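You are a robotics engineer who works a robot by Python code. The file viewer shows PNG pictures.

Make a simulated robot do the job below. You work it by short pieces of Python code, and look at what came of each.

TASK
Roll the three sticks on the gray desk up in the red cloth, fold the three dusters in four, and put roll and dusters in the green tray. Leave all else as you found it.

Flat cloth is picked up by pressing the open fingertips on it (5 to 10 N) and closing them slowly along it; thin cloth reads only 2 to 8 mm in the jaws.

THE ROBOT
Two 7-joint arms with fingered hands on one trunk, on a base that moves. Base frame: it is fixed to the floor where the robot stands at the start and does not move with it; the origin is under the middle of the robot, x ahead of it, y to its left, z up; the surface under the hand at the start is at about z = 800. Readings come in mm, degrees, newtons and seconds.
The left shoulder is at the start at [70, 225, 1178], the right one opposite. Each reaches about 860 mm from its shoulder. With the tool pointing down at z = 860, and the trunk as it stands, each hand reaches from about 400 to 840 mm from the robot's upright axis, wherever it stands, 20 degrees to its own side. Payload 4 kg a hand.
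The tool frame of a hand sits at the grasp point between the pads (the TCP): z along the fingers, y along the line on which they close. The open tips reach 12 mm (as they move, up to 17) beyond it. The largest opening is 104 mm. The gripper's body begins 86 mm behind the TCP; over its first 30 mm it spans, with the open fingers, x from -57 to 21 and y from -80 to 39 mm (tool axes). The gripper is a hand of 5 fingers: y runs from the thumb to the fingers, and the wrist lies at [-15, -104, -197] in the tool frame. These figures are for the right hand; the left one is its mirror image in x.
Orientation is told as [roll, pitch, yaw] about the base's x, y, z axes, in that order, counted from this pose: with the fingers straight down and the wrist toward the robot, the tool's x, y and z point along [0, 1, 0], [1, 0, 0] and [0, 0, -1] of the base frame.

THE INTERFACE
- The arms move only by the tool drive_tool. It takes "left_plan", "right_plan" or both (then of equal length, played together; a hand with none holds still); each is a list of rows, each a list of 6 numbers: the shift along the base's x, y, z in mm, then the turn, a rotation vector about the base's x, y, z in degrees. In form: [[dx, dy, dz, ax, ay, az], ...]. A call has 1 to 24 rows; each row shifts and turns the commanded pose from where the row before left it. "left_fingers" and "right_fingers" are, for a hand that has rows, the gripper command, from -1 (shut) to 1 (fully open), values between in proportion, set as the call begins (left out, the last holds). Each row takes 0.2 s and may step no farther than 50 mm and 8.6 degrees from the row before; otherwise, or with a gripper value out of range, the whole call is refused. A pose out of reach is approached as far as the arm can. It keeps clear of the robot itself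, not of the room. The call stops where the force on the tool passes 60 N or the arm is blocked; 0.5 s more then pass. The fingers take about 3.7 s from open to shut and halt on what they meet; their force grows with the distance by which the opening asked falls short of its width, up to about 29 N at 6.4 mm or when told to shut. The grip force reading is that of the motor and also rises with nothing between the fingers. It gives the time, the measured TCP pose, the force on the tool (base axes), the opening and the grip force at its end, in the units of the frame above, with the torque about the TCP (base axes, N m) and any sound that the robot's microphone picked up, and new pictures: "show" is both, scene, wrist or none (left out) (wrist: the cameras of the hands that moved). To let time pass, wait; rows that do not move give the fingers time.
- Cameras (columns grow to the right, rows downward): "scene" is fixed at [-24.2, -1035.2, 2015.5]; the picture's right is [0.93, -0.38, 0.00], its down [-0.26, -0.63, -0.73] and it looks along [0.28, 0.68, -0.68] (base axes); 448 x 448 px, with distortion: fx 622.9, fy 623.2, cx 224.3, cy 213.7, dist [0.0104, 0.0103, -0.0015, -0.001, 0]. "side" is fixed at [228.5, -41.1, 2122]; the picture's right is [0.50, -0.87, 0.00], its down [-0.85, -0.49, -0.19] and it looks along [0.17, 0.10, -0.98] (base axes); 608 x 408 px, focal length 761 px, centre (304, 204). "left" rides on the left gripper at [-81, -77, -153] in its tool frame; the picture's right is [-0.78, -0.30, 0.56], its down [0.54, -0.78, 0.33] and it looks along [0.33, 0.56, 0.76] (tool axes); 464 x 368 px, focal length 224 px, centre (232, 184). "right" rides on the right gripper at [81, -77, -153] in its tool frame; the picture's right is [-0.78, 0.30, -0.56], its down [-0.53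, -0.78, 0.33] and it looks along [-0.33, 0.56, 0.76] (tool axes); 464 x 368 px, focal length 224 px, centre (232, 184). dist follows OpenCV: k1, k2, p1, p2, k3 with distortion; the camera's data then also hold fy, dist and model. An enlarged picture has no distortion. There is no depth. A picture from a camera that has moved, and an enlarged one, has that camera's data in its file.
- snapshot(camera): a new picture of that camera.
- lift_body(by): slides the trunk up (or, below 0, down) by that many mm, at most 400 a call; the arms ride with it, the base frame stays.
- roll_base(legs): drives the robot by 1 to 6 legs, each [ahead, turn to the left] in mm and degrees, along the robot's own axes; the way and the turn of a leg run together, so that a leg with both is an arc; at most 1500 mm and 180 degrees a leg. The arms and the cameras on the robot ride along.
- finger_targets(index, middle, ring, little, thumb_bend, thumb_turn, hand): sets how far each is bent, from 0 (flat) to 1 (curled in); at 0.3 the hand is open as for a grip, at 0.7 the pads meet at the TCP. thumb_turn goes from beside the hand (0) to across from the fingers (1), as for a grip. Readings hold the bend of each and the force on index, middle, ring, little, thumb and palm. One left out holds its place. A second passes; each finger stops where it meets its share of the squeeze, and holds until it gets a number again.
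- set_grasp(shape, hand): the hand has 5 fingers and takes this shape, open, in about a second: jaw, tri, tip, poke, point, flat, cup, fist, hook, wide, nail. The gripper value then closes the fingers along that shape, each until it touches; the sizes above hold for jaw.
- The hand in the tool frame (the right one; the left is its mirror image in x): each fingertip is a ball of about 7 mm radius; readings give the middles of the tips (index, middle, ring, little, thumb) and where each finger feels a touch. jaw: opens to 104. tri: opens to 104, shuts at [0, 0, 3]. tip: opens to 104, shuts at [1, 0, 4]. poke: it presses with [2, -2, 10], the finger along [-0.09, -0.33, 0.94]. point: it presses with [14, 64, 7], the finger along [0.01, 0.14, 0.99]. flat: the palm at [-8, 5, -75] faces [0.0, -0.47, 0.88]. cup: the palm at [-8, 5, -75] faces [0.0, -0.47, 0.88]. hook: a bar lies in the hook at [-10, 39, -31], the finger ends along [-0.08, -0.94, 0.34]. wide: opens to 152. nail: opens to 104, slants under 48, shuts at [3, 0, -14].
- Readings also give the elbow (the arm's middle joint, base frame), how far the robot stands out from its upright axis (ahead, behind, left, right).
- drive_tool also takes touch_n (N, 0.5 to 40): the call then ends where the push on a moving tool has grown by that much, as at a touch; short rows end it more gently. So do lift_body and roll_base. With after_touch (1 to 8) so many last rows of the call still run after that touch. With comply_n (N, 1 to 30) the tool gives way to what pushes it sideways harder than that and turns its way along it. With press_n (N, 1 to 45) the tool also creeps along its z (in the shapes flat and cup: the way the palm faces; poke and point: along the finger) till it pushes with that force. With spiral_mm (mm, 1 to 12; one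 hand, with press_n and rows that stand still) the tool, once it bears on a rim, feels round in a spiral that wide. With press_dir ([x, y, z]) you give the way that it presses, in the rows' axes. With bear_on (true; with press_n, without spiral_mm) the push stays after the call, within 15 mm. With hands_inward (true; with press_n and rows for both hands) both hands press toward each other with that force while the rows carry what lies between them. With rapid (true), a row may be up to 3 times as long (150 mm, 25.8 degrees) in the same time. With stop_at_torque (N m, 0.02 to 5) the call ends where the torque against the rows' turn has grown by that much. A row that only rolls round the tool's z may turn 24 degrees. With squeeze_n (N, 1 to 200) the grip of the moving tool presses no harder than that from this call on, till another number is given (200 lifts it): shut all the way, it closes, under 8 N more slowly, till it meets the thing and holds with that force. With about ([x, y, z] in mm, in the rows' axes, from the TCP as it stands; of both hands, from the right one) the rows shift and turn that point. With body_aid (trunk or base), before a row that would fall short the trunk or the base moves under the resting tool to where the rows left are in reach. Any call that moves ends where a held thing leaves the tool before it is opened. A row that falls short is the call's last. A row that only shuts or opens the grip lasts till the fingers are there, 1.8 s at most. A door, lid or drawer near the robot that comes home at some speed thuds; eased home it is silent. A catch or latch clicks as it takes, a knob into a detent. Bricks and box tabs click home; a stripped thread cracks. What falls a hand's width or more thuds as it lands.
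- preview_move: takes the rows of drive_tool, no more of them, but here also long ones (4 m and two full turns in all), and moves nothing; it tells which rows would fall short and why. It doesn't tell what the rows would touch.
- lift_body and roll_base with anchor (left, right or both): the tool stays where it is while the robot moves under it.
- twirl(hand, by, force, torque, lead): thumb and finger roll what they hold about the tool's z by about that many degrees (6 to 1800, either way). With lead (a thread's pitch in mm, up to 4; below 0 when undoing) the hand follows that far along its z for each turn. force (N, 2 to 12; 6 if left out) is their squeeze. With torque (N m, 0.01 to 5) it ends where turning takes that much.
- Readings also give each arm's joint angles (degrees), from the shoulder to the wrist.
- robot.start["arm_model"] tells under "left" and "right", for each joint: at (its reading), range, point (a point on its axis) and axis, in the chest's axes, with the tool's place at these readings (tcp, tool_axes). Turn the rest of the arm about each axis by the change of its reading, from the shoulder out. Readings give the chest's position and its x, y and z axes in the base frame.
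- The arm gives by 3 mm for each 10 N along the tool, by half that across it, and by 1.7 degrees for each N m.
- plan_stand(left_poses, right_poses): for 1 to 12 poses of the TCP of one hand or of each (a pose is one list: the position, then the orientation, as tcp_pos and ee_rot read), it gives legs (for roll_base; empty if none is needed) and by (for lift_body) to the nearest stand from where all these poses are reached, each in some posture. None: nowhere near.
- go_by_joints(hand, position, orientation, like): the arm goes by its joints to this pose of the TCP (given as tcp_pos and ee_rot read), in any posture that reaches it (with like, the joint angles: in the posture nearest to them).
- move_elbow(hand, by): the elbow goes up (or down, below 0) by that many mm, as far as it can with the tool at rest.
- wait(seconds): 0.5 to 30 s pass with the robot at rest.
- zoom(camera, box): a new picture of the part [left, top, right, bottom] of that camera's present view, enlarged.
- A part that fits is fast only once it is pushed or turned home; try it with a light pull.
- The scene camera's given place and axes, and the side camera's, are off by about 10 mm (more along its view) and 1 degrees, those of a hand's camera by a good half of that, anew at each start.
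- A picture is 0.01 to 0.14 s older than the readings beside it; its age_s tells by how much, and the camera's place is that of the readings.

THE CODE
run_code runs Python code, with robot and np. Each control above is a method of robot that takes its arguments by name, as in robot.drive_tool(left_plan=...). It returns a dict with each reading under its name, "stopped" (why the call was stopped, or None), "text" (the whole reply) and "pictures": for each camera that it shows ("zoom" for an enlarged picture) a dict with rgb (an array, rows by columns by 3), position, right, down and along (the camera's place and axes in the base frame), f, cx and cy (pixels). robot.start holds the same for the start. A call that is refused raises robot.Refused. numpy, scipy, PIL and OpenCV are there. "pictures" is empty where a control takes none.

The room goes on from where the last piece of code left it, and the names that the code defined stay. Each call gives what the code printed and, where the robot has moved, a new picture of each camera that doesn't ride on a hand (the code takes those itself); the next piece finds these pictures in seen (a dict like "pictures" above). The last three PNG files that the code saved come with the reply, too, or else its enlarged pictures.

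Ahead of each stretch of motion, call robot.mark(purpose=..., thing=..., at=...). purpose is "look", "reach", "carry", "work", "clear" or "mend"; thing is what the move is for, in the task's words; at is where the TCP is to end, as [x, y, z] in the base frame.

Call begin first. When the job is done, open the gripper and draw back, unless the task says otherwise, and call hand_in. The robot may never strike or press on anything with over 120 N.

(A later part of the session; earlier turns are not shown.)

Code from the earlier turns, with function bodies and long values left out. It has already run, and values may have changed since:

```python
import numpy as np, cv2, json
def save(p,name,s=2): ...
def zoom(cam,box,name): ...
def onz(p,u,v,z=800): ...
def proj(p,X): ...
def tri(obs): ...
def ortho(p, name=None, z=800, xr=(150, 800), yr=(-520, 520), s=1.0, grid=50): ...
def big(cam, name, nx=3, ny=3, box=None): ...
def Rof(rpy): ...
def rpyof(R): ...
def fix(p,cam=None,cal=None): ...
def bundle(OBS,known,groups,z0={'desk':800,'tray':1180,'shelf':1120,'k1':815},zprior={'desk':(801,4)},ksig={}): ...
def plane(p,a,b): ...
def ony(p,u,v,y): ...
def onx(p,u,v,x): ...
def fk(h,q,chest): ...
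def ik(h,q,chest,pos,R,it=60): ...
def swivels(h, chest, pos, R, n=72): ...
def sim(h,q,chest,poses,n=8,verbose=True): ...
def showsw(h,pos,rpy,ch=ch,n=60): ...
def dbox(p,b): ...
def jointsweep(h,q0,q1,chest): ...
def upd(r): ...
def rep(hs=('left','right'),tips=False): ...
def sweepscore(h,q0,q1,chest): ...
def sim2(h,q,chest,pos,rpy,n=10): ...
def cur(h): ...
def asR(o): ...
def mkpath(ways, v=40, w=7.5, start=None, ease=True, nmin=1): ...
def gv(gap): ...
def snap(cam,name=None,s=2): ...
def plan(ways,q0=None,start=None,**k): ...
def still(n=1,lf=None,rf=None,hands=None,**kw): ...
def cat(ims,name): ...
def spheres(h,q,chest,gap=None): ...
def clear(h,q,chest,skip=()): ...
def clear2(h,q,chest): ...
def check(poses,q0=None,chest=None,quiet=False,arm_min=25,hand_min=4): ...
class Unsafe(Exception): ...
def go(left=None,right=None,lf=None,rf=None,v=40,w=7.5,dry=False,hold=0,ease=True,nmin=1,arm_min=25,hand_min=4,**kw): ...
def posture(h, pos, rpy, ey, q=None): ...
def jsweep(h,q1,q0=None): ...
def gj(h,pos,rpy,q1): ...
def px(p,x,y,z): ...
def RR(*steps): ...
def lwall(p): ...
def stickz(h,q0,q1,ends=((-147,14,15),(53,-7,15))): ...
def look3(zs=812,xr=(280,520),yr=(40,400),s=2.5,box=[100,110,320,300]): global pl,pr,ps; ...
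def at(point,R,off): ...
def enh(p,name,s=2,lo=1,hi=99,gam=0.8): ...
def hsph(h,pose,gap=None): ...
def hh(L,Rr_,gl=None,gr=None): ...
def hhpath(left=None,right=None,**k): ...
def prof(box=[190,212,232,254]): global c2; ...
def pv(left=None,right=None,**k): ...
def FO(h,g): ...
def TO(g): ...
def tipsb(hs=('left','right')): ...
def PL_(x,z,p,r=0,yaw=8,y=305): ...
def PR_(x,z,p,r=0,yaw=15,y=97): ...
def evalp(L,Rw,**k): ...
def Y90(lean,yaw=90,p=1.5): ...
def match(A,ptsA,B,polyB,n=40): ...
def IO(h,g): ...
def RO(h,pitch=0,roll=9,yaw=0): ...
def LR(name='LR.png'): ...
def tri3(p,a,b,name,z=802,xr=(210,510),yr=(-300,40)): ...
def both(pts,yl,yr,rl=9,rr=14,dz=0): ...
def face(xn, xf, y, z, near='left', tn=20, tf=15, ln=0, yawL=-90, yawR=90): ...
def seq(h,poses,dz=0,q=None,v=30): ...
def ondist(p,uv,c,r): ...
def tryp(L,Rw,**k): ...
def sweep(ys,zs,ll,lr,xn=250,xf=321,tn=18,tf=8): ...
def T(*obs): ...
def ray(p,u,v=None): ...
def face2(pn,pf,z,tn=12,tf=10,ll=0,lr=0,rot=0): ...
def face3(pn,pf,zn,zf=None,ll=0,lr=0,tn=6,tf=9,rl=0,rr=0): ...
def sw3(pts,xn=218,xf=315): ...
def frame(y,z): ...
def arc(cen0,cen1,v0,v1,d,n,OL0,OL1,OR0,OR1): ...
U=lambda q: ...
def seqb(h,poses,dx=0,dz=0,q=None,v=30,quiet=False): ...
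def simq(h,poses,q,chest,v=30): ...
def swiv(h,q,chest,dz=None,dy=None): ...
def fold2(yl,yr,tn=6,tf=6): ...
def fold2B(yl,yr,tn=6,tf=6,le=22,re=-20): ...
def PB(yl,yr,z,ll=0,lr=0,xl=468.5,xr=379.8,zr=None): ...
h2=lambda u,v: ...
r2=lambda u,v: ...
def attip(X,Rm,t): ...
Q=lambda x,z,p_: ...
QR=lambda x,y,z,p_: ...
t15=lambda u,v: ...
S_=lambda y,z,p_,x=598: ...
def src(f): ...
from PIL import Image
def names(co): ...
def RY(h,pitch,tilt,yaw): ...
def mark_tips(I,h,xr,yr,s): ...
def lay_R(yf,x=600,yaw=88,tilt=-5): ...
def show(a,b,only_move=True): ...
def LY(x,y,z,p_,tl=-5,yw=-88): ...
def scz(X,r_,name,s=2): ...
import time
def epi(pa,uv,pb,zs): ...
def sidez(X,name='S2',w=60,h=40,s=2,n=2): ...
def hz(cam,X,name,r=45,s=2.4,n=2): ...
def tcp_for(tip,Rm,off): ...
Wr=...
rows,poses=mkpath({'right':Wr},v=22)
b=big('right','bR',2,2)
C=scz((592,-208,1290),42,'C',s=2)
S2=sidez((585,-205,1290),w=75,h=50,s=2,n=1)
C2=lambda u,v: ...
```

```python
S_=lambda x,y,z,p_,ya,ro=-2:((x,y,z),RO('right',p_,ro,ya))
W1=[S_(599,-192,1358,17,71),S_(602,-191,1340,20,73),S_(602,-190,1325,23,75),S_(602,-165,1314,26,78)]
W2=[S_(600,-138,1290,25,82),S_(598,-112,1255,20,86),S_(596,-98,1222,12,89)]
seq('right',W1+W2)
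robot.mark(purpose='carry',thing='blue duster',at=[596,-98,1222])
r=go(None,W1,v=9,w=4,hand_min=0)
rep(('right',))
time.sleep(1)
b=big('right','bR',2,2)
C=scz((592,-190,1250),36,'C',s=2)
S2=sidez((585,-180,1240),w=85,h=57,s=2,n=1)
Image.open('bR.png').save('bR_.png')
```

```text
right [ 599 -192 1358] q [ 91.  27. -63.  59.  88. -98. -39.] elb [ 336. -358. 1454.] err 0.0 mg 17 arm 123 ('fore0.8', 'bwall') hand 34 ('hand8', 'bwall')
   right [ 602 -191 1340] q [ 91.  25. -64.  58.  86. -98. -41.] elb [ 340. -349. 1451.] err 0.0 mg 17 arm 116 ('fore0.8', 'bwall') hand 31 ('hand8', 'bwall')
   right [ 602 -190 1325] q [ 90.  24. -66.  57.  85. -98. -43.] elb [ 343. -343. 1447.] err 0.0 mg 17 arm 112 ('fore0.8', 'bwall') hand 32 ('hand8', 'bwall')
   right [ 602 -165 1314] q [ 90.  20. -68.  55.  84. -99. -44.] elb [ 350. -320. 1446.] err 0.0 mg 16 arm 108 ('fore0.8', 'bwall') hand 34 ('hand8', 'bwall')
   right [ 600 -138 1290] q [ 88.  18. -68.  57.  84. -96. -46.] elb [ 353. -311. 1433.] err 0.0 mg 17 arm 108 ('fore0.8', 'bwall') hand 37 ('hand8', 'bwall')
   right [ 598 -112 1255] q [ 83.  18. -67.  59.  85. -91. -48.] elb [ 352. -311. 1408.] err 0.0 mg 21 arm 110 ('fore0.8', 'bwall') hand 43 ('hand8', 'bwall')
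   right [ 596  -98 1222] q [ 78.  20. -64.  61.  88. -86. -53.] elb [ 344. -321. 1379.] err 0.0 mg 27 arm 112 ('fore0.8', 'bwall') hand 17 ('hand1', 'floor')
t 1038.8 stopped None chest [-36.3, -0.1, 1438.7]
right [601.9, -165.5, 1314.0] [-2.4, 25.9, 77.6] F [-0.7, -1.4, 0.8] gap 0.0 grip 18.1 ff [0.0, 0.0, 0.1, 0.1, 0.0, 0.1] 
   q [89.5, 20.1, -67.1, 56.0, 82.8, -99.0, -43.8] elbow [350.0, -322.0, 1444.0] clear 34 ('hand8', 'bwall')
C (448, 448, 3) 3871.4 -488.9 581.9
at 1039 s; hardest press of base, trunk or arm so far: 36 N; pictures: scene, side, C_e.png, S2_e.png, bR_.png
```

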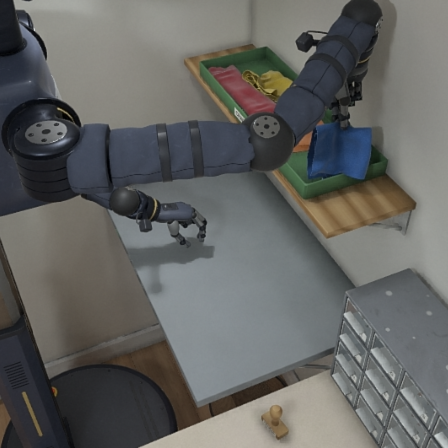

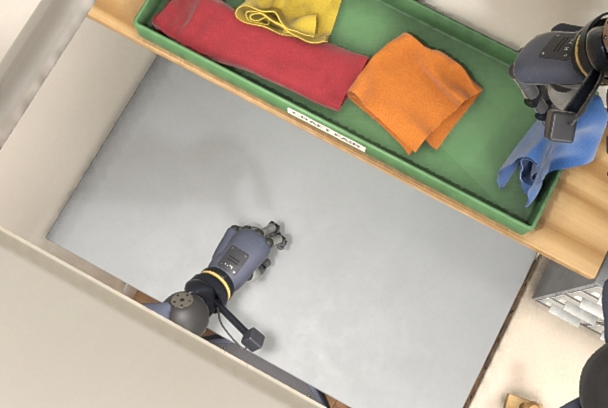

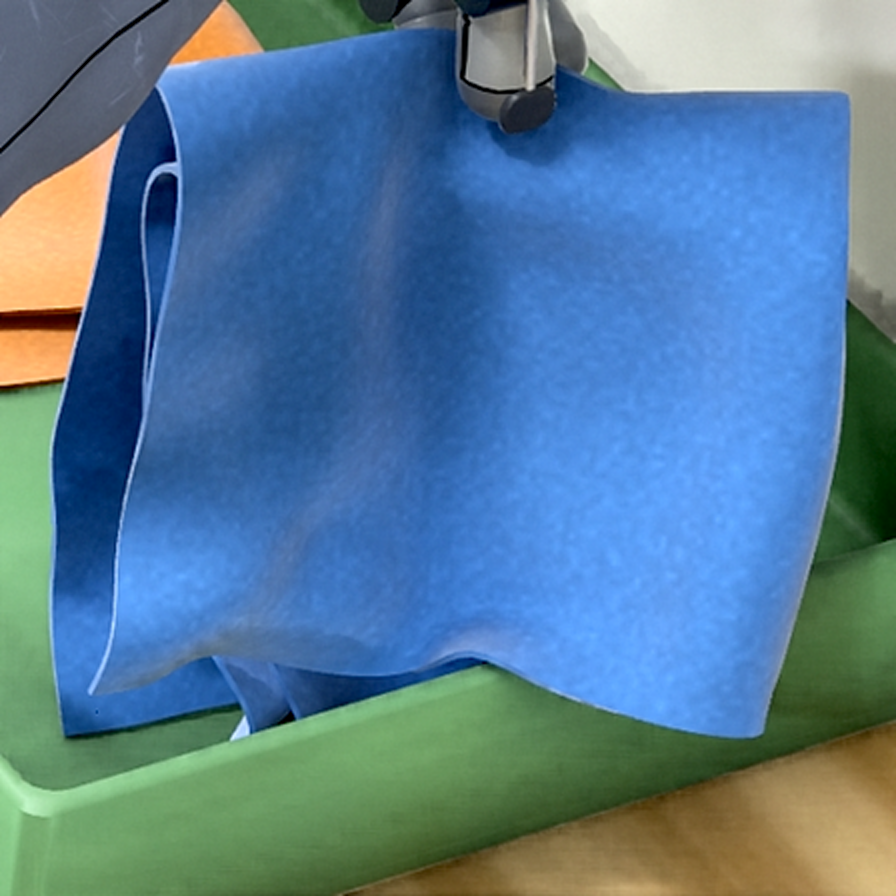

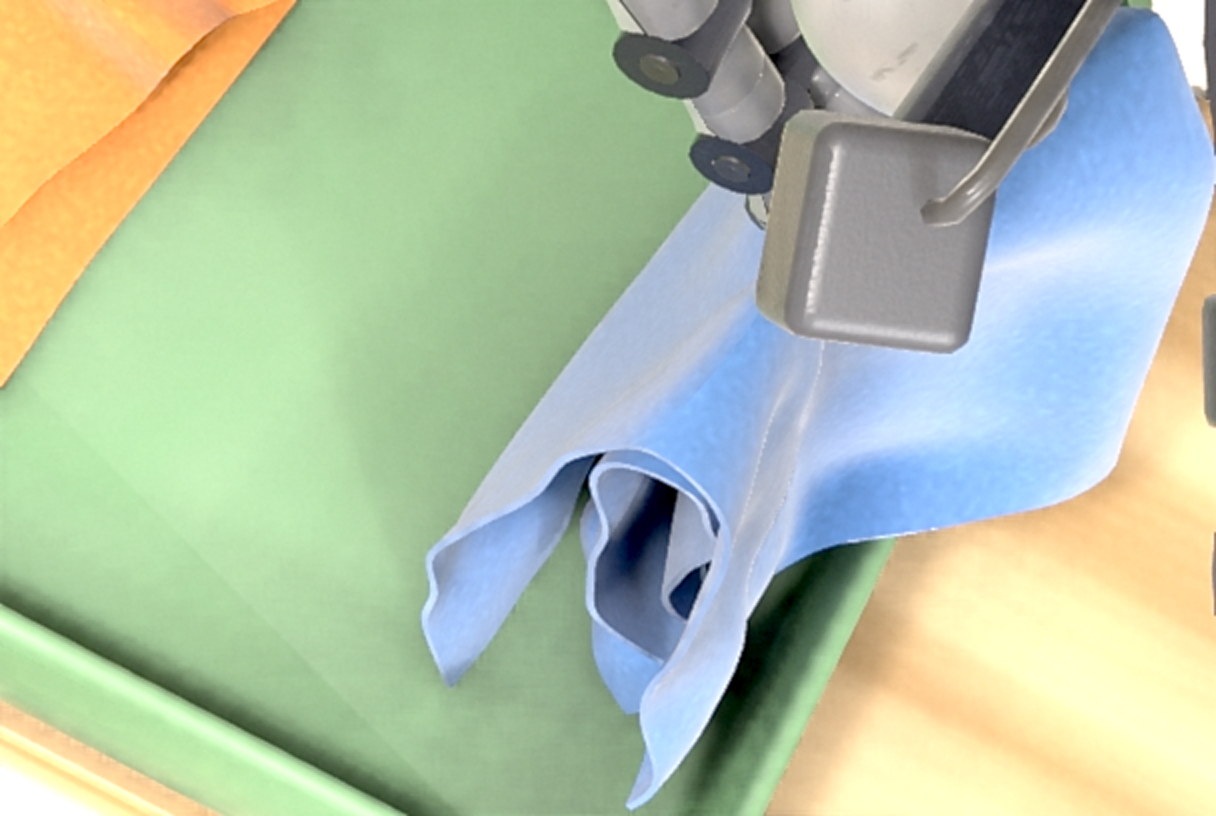

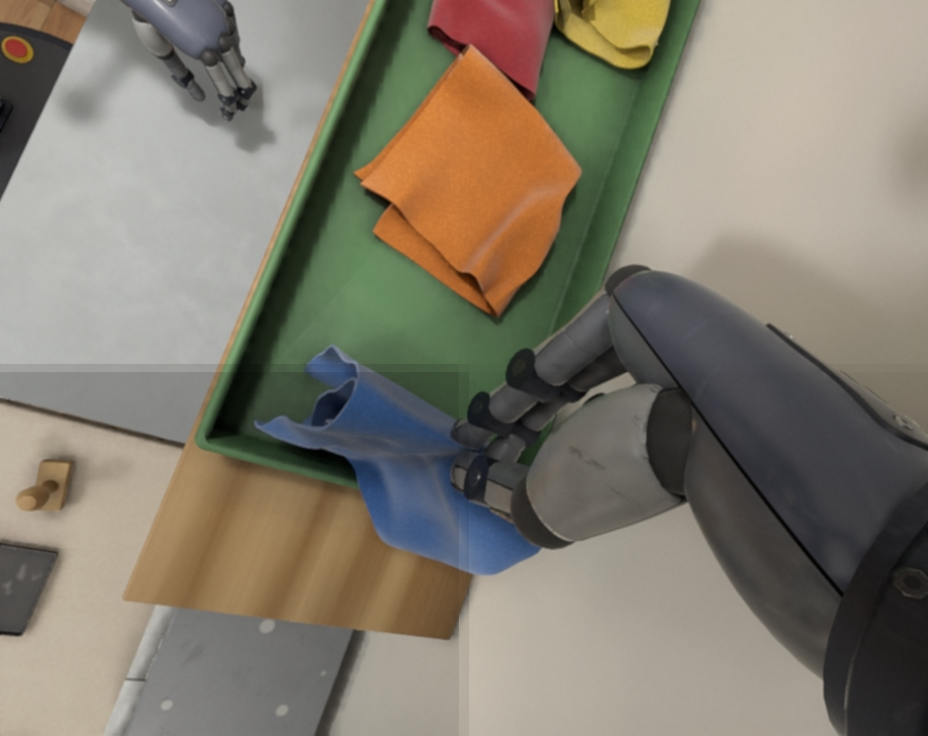

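```python
print('outer lower',T((S2,(226,343)),C2(65,736),(b,(307,370))),'upper',T((S2,(316,403)),C2(90,693),(b,(256,424))))
o,d=ray(S2,(316,356)); print('inner',(o+d*(1197-o[2])/d[2]).round(0))
print('far bottom',T((S2,(555,235)),C2(760,735),(b,(385,542))),'far top',T((S2,(577,6)),C2(848,95),(b,(540,548))))
W2=[S_(600,-136,1291,25,82),S_(598,-110,1256,21,86)]
r=go(None,W2,v=9,w=4,hand_min=0)
rep(('right',))
time.sleep(0.5)
b=big('right','bR',2,2)
C=scz((592,-160,1220),36,'C',s=2)
S2=sidez((585,-160,1215),w=85,h=57,s=2,n=1)
Image.open('bR.png').save('bR_.png')
```

```text
outer lower (array([ 537.3, -168.8, 1193.6]), [1.2, 0.1, 1.1]) upper (array([ 520.9, -200.6, 1231.3]), [0.5, 0.2, 0.7])
inner [ 547. -199. 1197.]
far bottom (array([ 615.8, -247.6, 1225. ]), [0.1, 2.6, 2.6]) far top (array([ 649.2, -202.9, 1313.5]), [0.5, 0.1, 0.5])
t 1041.4 stopped None chest [-36.0, 0.0, 1440.4]
right [598.5, -110.1, 1256.7] [-2.0, 21.2, 86.0] F [-0.4, -0.6, 1.1] gap 0.0 grip 17.7 ff [0.0, 0.0, 0.0, 0.0, 0.1, 0.0] 
   q [83.4, 17.3, -67.6, 58.1, 84.1, -91.8, -48.0] elbow [353.0, -306.0, 1411.0] clear 45 ('hand8', 'bwall')
C (448, 448, 3) 3871.4 -432.9 557.0
at 1042 s; hardest press of base, trunk or arm so far: 36 N; pictures: scene, side, C_e.png, S2_e.png, bR_.png
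```

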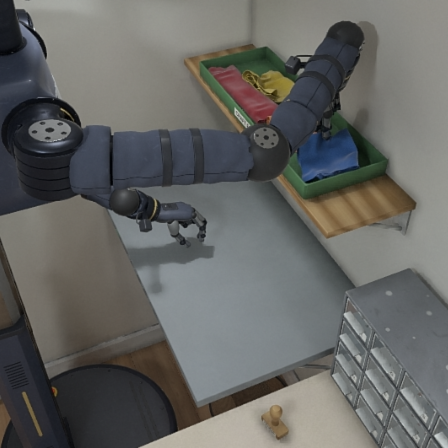

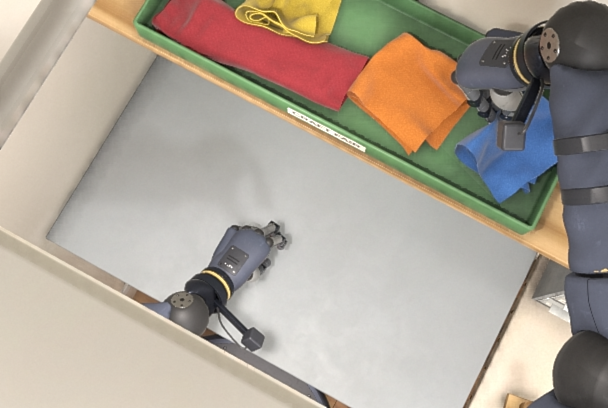

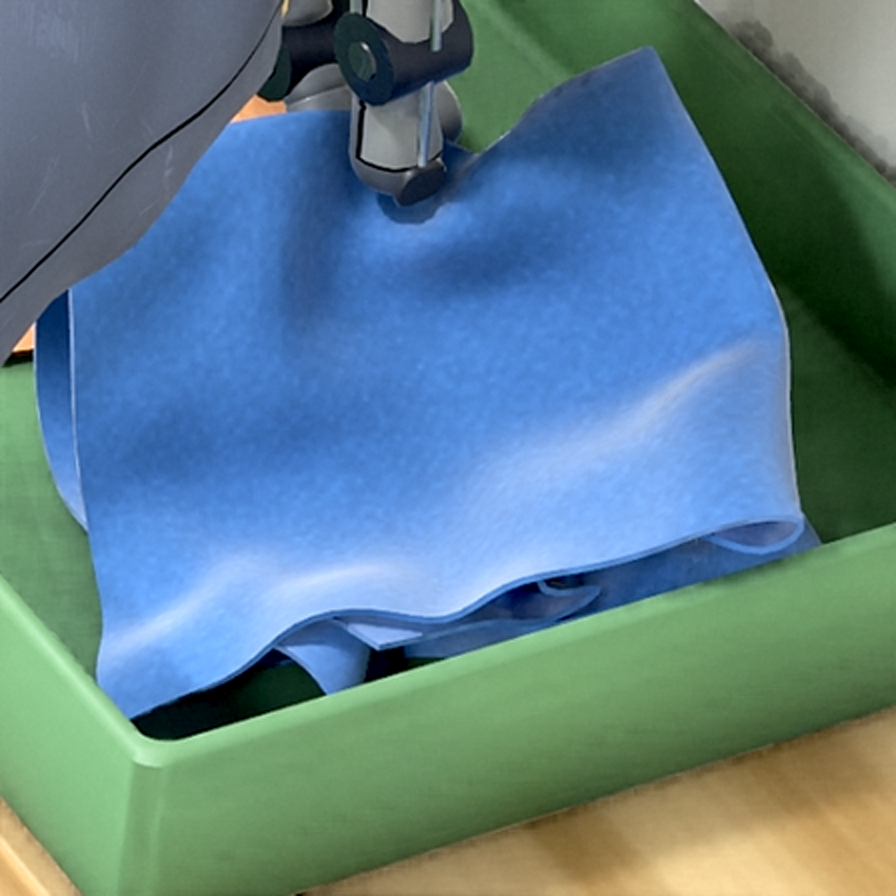

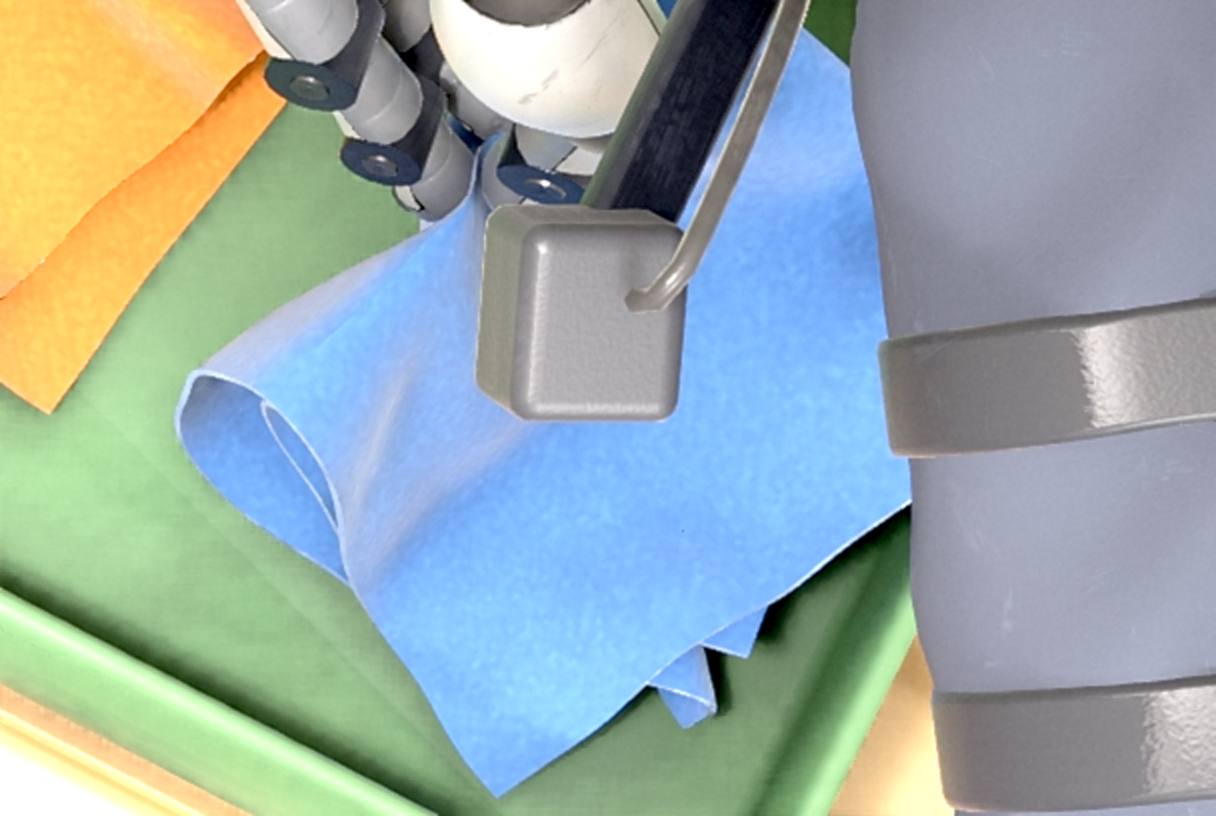

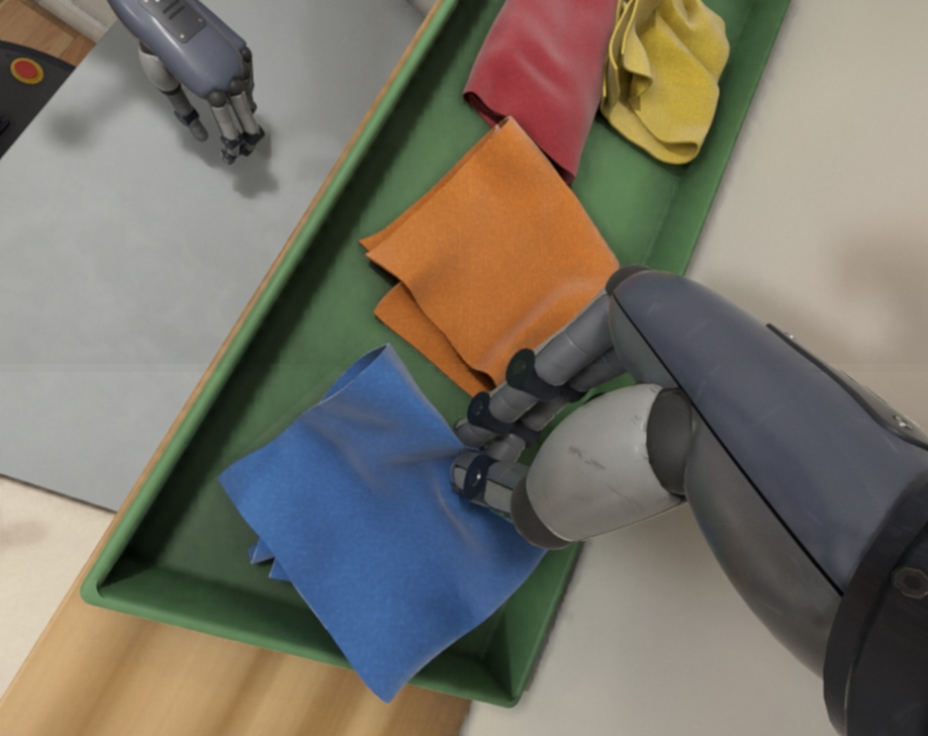

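```python
W3=[S_(603,-108,1262,22,96),S_(606,-102,1254,20,104)]
seq('right',W3+[S_(606,-96,1222,12,102)])
r=go(None,W3,v=6,w=3,hand_min=0)
rep(('right',))
time.sleep(0.5)
b=big('right','bR',2,2)
C=scz((592,-160,1220),36,'C',s=2)
p=big('side',None,2,2,box=[400,40,608,240]); 
ims=[np.asarray(ortho(fix(k),None,z=1203,xr=(480,700),yr=(-230,-40),s=4,grid=25)) for k in (p,b)]
Image.fromarray(np.hstack(ims)).save('t3.png')
```

```text
right [ 603 -108 1262] q [ 85.  15. -68.  54.  85. -94. -59.] elb [ 357. -292. 1418.] err 0.0 mg 21 arm 102 ('fore0.8', 'bwall') hand 44 ('hand14', 'bwall')
   right [ 606 -102 1254] q [ 84.  13. -67.  50.  87. -95. -69.] elb [ 358. -283. 1415.] err 0.0 mg 20 arm 96 ('fore0.8', 'bwall') hand 36 ('hand14', 'bwall')
   right [ 606  -96 1222] q [ 79.  15. -64.  50.  90. -90. -70.] elb [ 353. -294. 1389.] err 0.0 mg 23 arm 93 ('fore0.8', 'bwall') hand 17 ('hand1', 'floor')
t 1044.4 stopped None chest [-36.2, -0.2, 1440.2]
right [605.3, -102.2, 1253.5] [-2.1, 19.8, 104.0] F [-0.8, 0.2, 1.6] gap 0.0 grip 18.4 ff [0.0, 0.0, 0.0, 0.0, 0.0, 0.1] 
   q [83.8, 13.5, -66.6, 50.8, 86.7, -94.9, -68.7] elbow [357.0, -284.0, 1413.0] clear 37 ('hand14', 'bwall')
C (448, 448, 3) 3871.4 -432.9 557.0
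at 1052 s; hardest press of base, trunk or arm so far: 36 N; pictures: scene, side, C.png, C_e.png, t3.png
```

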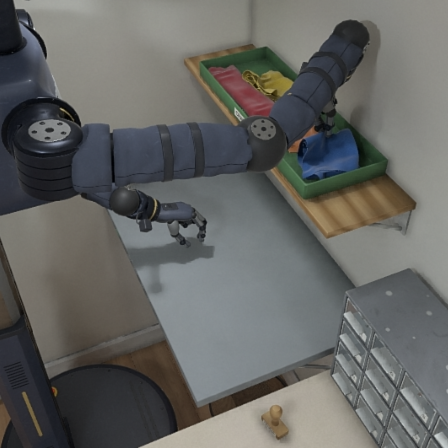

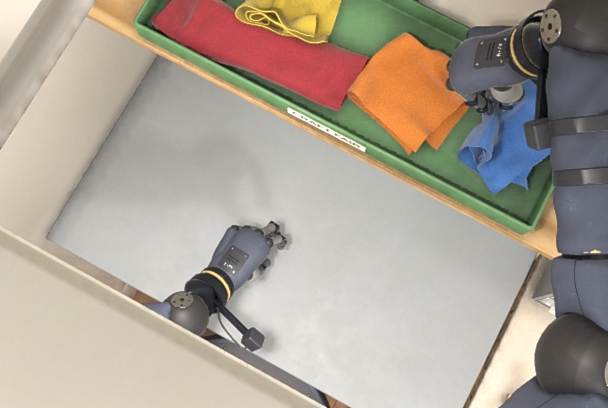

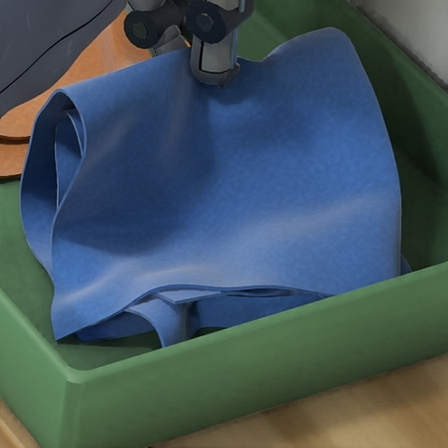

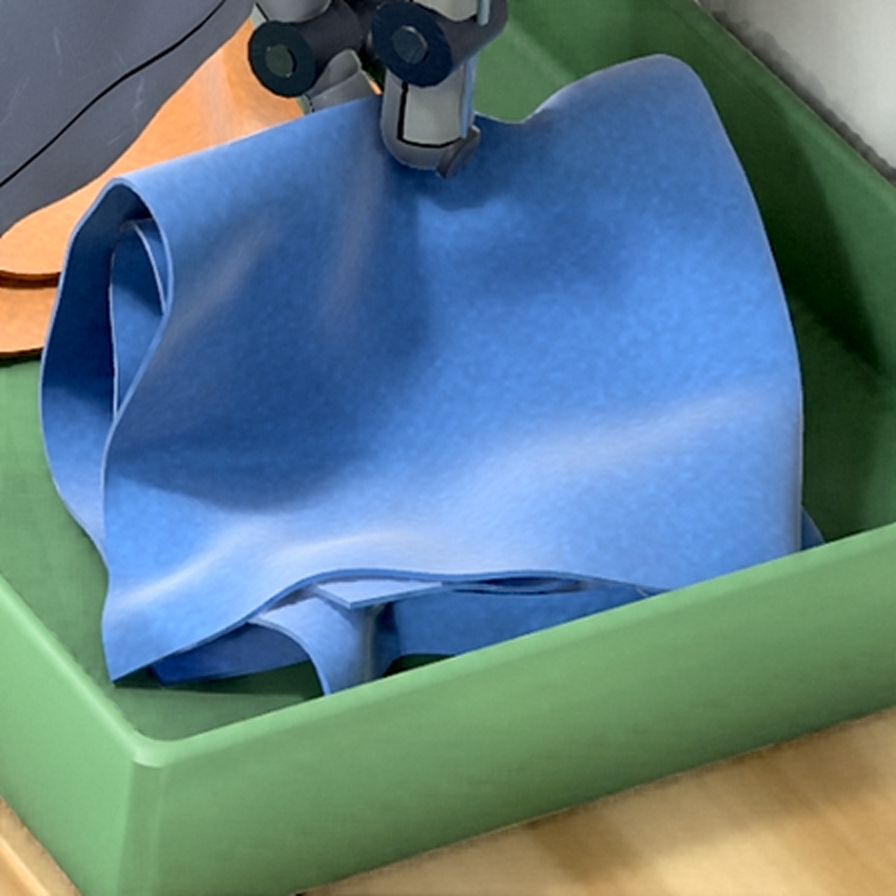

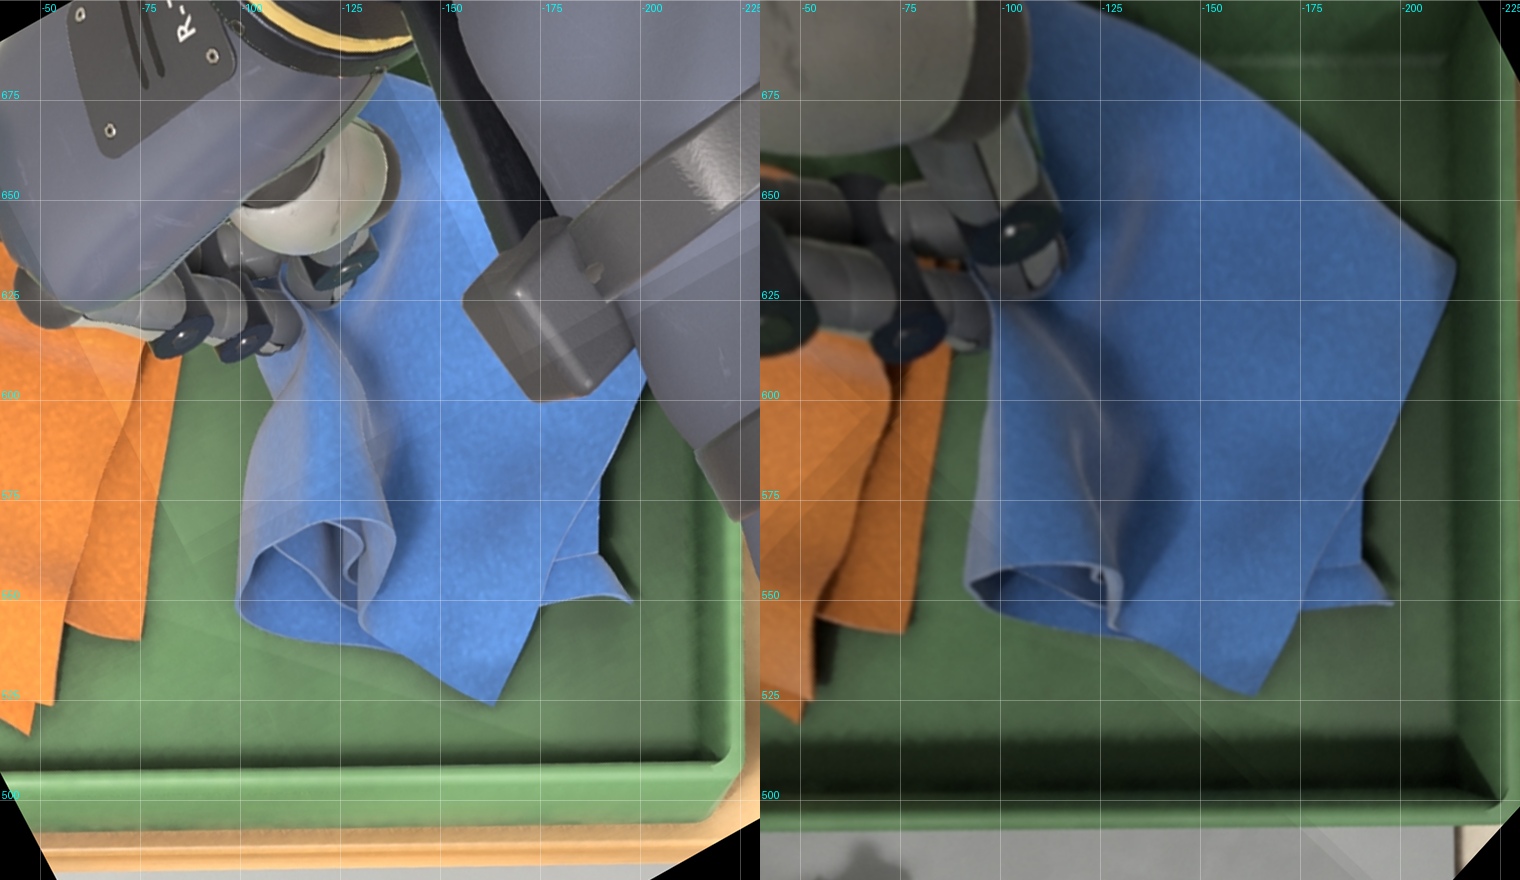

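```python
W4=[S_(607,-94,1242,18,96),S_(609,-87,1221,12,88)]
r=go(None,W4,v=6,w=3,hand_min=0)
rep(('right',)); tipsb(('right',))
time.sleep(0.5)
def trayv(yr=(-230,-40),z=1203,cams=('side','right'),name='t3.png',s=4,xr=(480,700)):
    out=[];ims=[]
    for c in cams:
        if c=='side':
            ps=robot.snapshot(camera='side')['pictures']['side']; ps['cam']='side'
            uv=proj(fix(ps),np.array([[x,y,z] for x in xr for y in yr],float)); l,t=np.maximum(uv.min(0)-3,0).astype(int); r_,b_=np.minimum(uv.max(0)+3,[608,408]).astype(int)
            k=big('side',None,2,2,box=[int(l),int(t),int(r_),int(b_)])
        else: k=big(c,None,2,2)
        out.append(k); ims.append(np.asarray(ortho(fix(k),None,z=z,xr=xr,yr=yr,s=s,grid=25)))
    Image.fromarray(np.hstack(ims)).save(name); return out
C=scz((592,-150,1210),36,'C',s=2)
p,b=trayv()
```

```text
t 1053.4 stopped None chest [-36.1, -0.4, 1440.2]
right [609.6, -86.9, 1221.2] [-1.8, 12.1, 88.3] F [-1.3, 0.5, 1.4] gap 0.0 grip 18.4 ff [0.0, 0.0, 0.0, 0.1, 0.1, 0.0] 
   q [78.1, 15.9, -63.2, 54.2, 86.0, -85.7, -54.8] elbow [349.9, -299.0, 1382.0] clear 17 ('hand1', 'floor')
right [[602.3, -89.0, 1218.9], [620.0, -91.3, 1220.8], [632.6, -77.5, 1287.7], [644.6, -78.0, 1292.8], [607.8, -102.8, 1222.8]]
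C (448, 448, 3) 3875.9 -415.1 551.4
at 1054 s; hardest press of base, trunk or arm so far: 36 N; pictures: scene, side, C.png, C_e.png, t3.png
```

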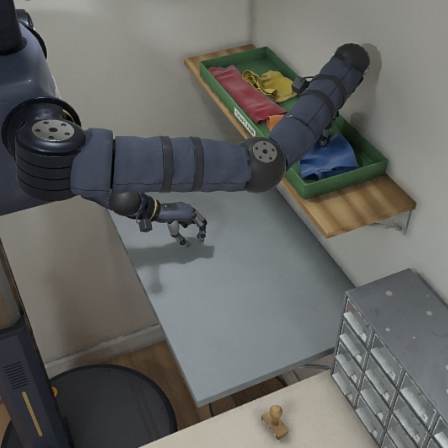

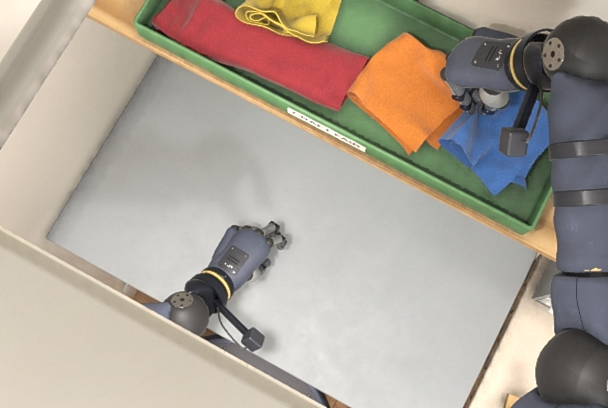

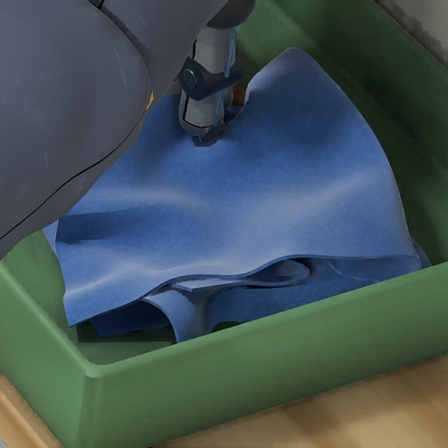

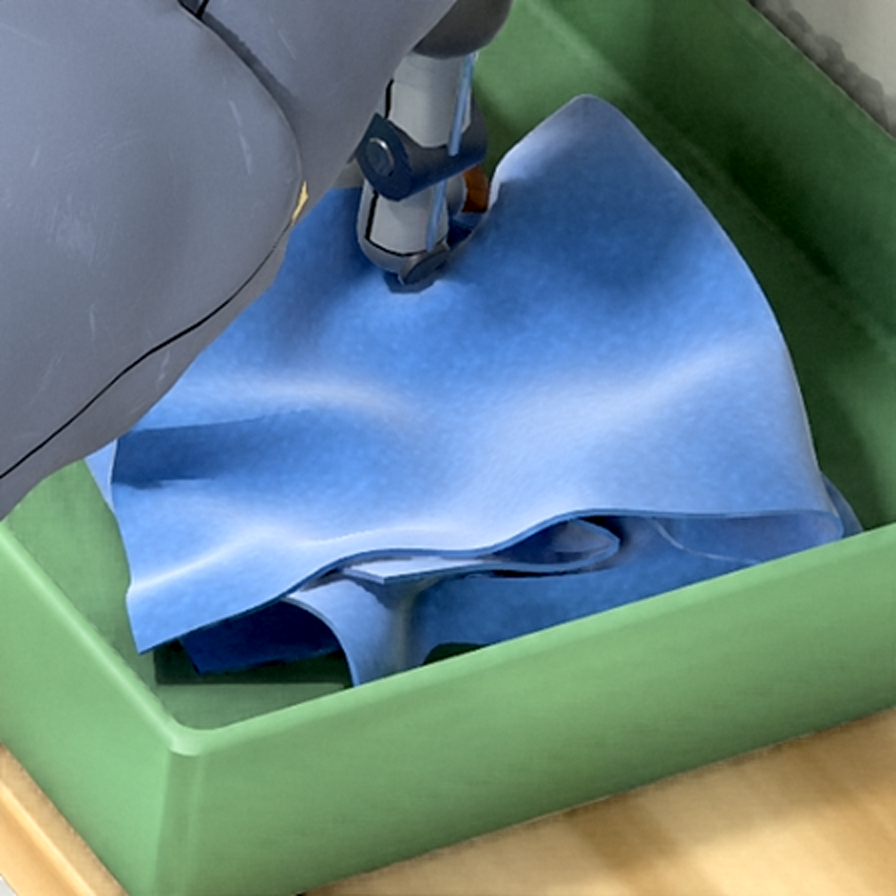

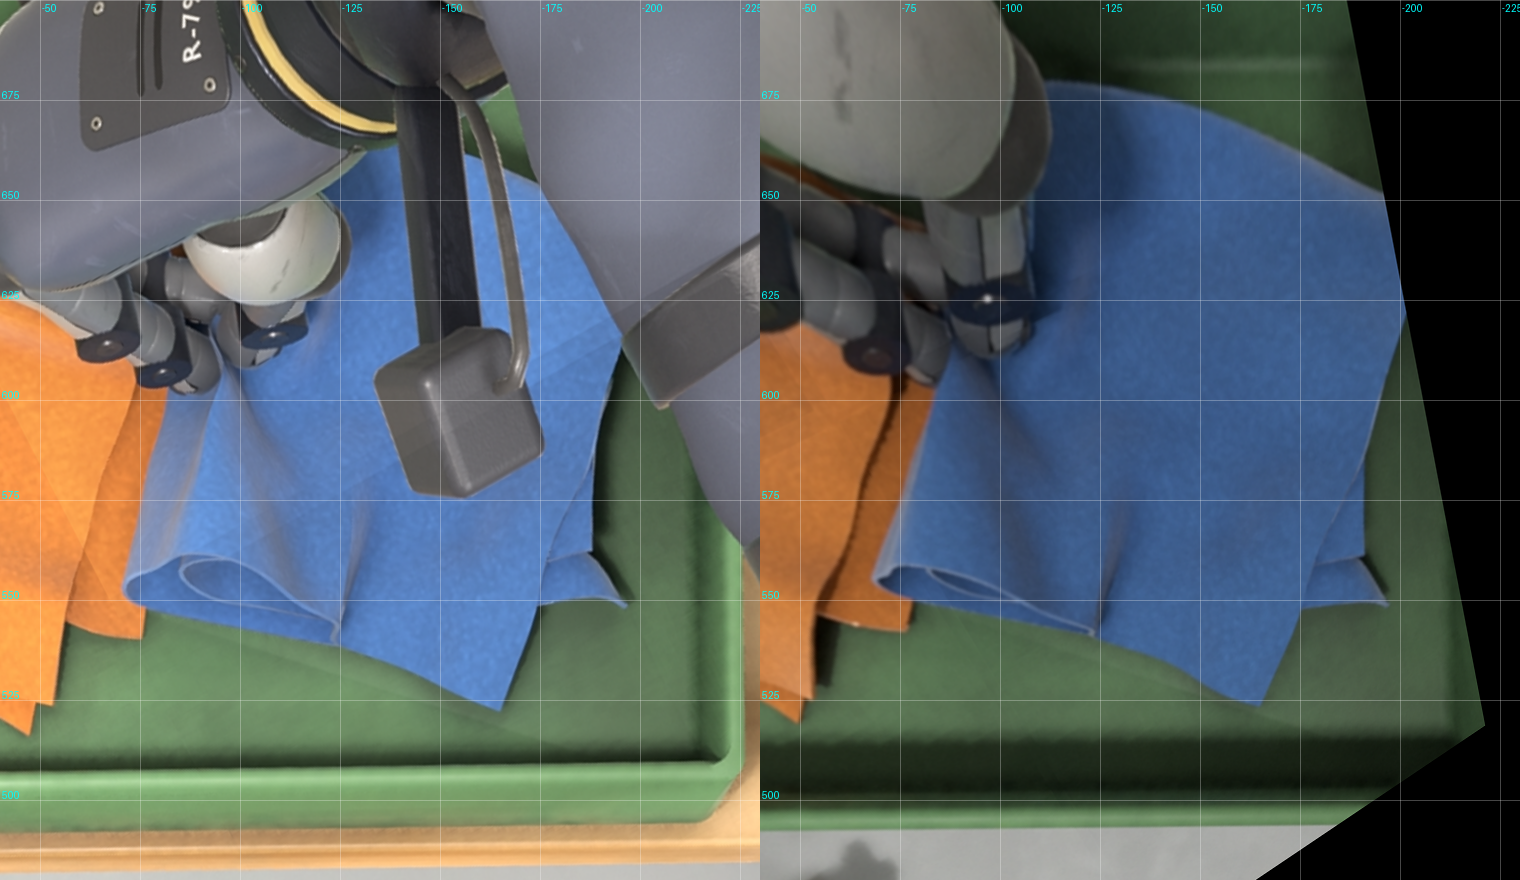

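```python
robot.mark(purpose='clear',thing='blue duster',at=[590,-110,1290])
r=upd(robot.drive_tool(right_plan=[[0,1.5,0.5,0,0,0]]*4,right_fingers=gv(24)))
W5=[S_(609,-78,1238,12,88),S_(600,-90,1275,12,88),S_(590,-115,1292,14,86)]
r=go(None,W5,v=10,w=4,hand_min=0)
rep(('right',))
time.sleep(1.5)
C=scz((592,-150,1210),36,'C',s=2)
p,b=trayv()
```

```text
t 1057.1 stopped None chest [-36.3, -0.1, 1439.8]
right [589.5, -115.2, 1291.8] [-2.0, 13.8, 85.6] F [-0.2, 0.3, 0.4] gap 25.5 grip 0.1 ff [0.0, 0.0, 0.0, 0.0, 0.1, 0.0] 
   q [83.4, 21.7, -62.5, 63.0, 88.5, -92.0, -46.8] elbow [345.0, -331.0, 1413.0] clear 55 ('hand8', 'bwall')
C (448, 448, 3) 3875.9 -415.1 551.4
at 1057 s; hardest press of base, trunk or arm so far: 36 N; pictures: scene, side, C.png, C_e.png, t3.png
```

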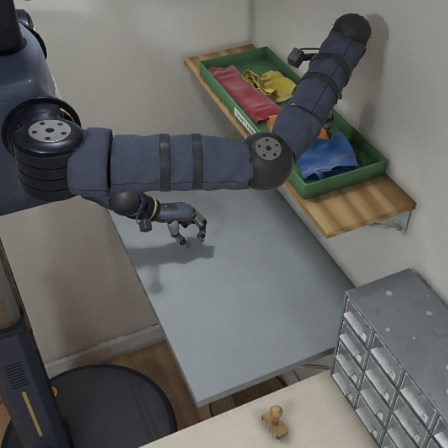

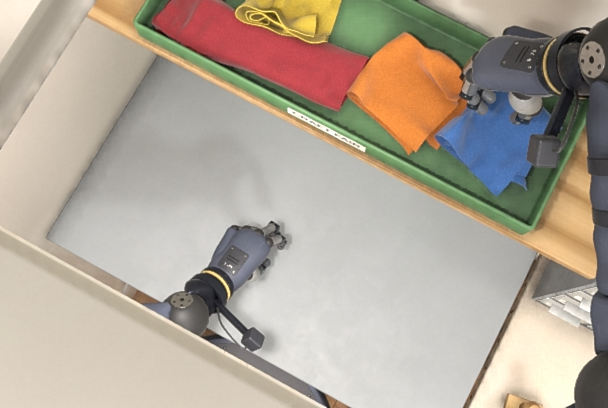

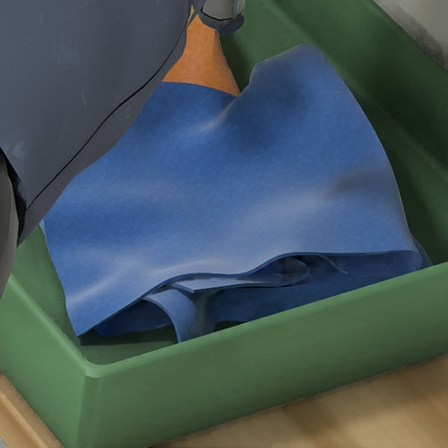

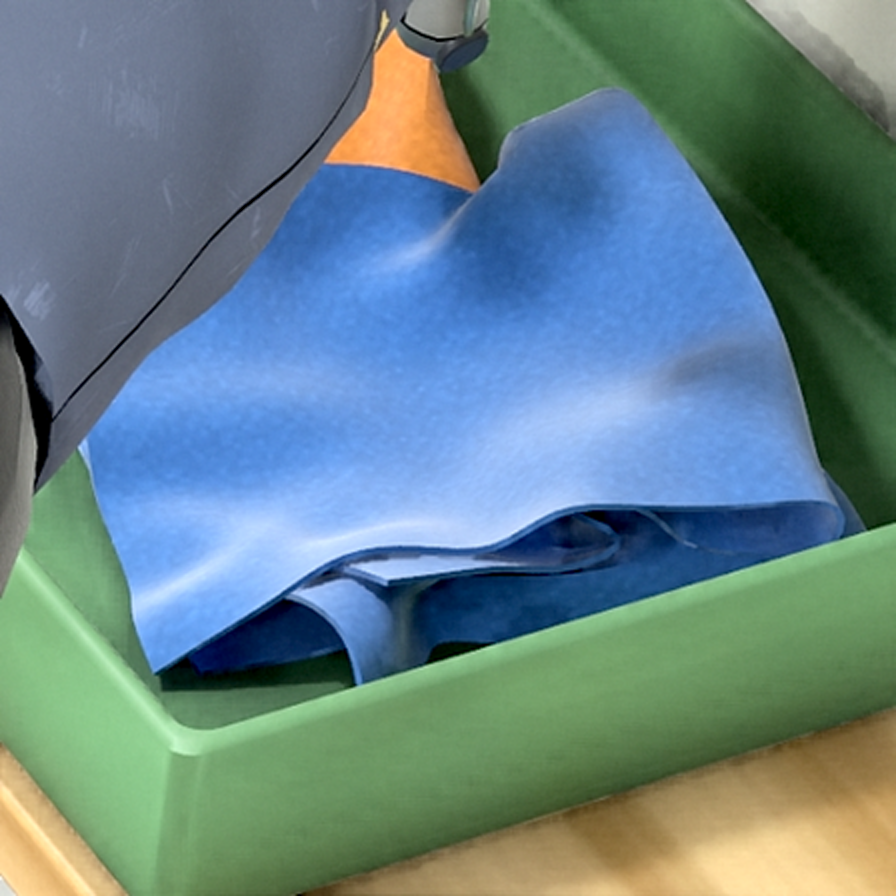

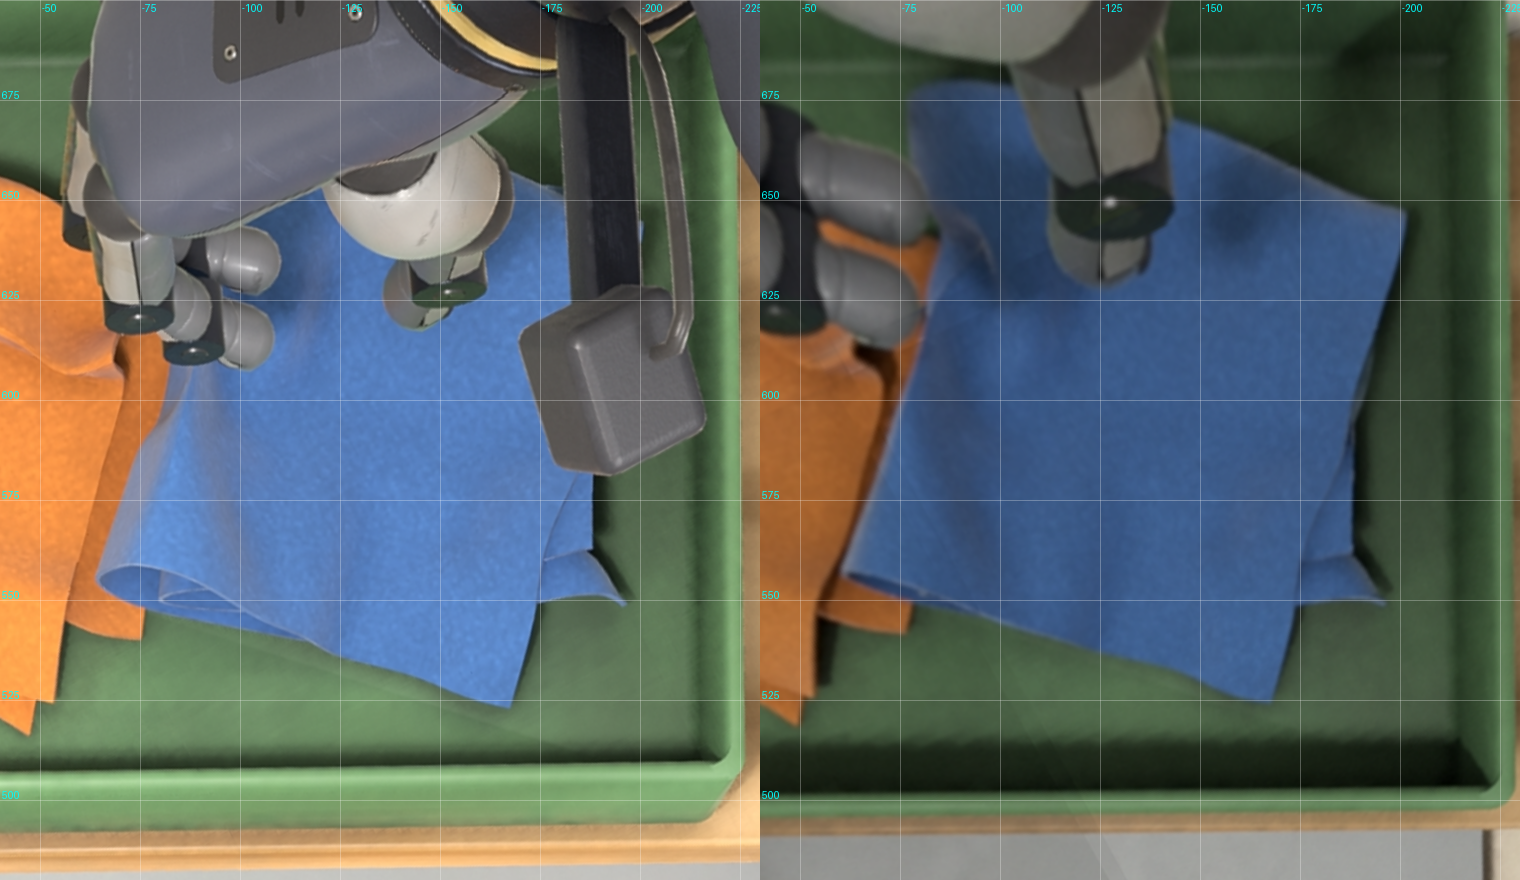

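```python
zb=hz('right',(635,-120,1215),'zb',r=70,s=2.5,n=2)
for uv in ((610,90),(505,150),(690,170),(790,350),(470,200),(840,520)):
    o,d=ray(C,(uv[0]/2,uv[1]/2)); print(uv,[((o+d*(z-o[2])/d[2]).round(0).tolist(),(2.5*proj(fix(zb),o+d*(z-o[2])/d[2])).round(0).tolist()) for z in (1205,1220,1235,1250)])
```

```text
(610, 90) [([678.0, -61.0, 1205.0], [815.0, 278.0]), ([665.0, -79.0, 1220.0], [788.0, 331.0]), ([652.0, -97.0, 1235.0], [756.0, 394.0]), ([639.0, -115.0, 1250.0], [718.0, 469.0])]
(505, 150) [([651.0, -70.0, 1205.0], [706.0, 258.0]), ([638.0, -88.0, 1220.0], [671.0, 313.0]), ([626.0, -106.0, 1235.0], [629.0, 377.0]), ([613.0, -123.0, 1250.0], [579.0, 454.0])]
(690, 170) [([678.0, -89.0, 1205.0], [773.0, 399.0]), ([665.0, -106.0, 1220.0], [743.0, 461.0]), ([652.0, -124.0, 1235.0], [707.0, 535.0]), ([639.0, -141.0, 1250.0], [664.0, 624.0])]
(790, 350) [([665.0, -142.0, 1205.0], [635.0, 633.0]), ([652.0, -159.0, 1220.0], [592.0, 717.0]), ([640.0, -175.0, 1235.0], [541.0, 817.0]), ([627.0, -192.0, 1250.0], [479.0, 939.0])]
(470, 200) [([637.0, -81.0, 1205.0], [636.0, 277.0]), ([625.0, -98.0, 1220.0], [595.0, 335.0]), ([613.0, -116.0, 1235.0], [546.0, 403.0]), ([601.0, -134.0, 1250.0], [487.0, 485.0])]
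(840, 520) [([647.0, -187.0, 1205.0], [467.0, 846.0]), ([635.0, -203.0, 1220.0], [408.0, 954.0]), ([622.0, -219.0, 1235.0], [336.0, 1084.0]), ([610.0, -234.0, 1250.0], [247.0, 1246.0])]
at 1057 s; hardest press of base, trunk or arm so far: 36 N; pictures: zb_e.png
```

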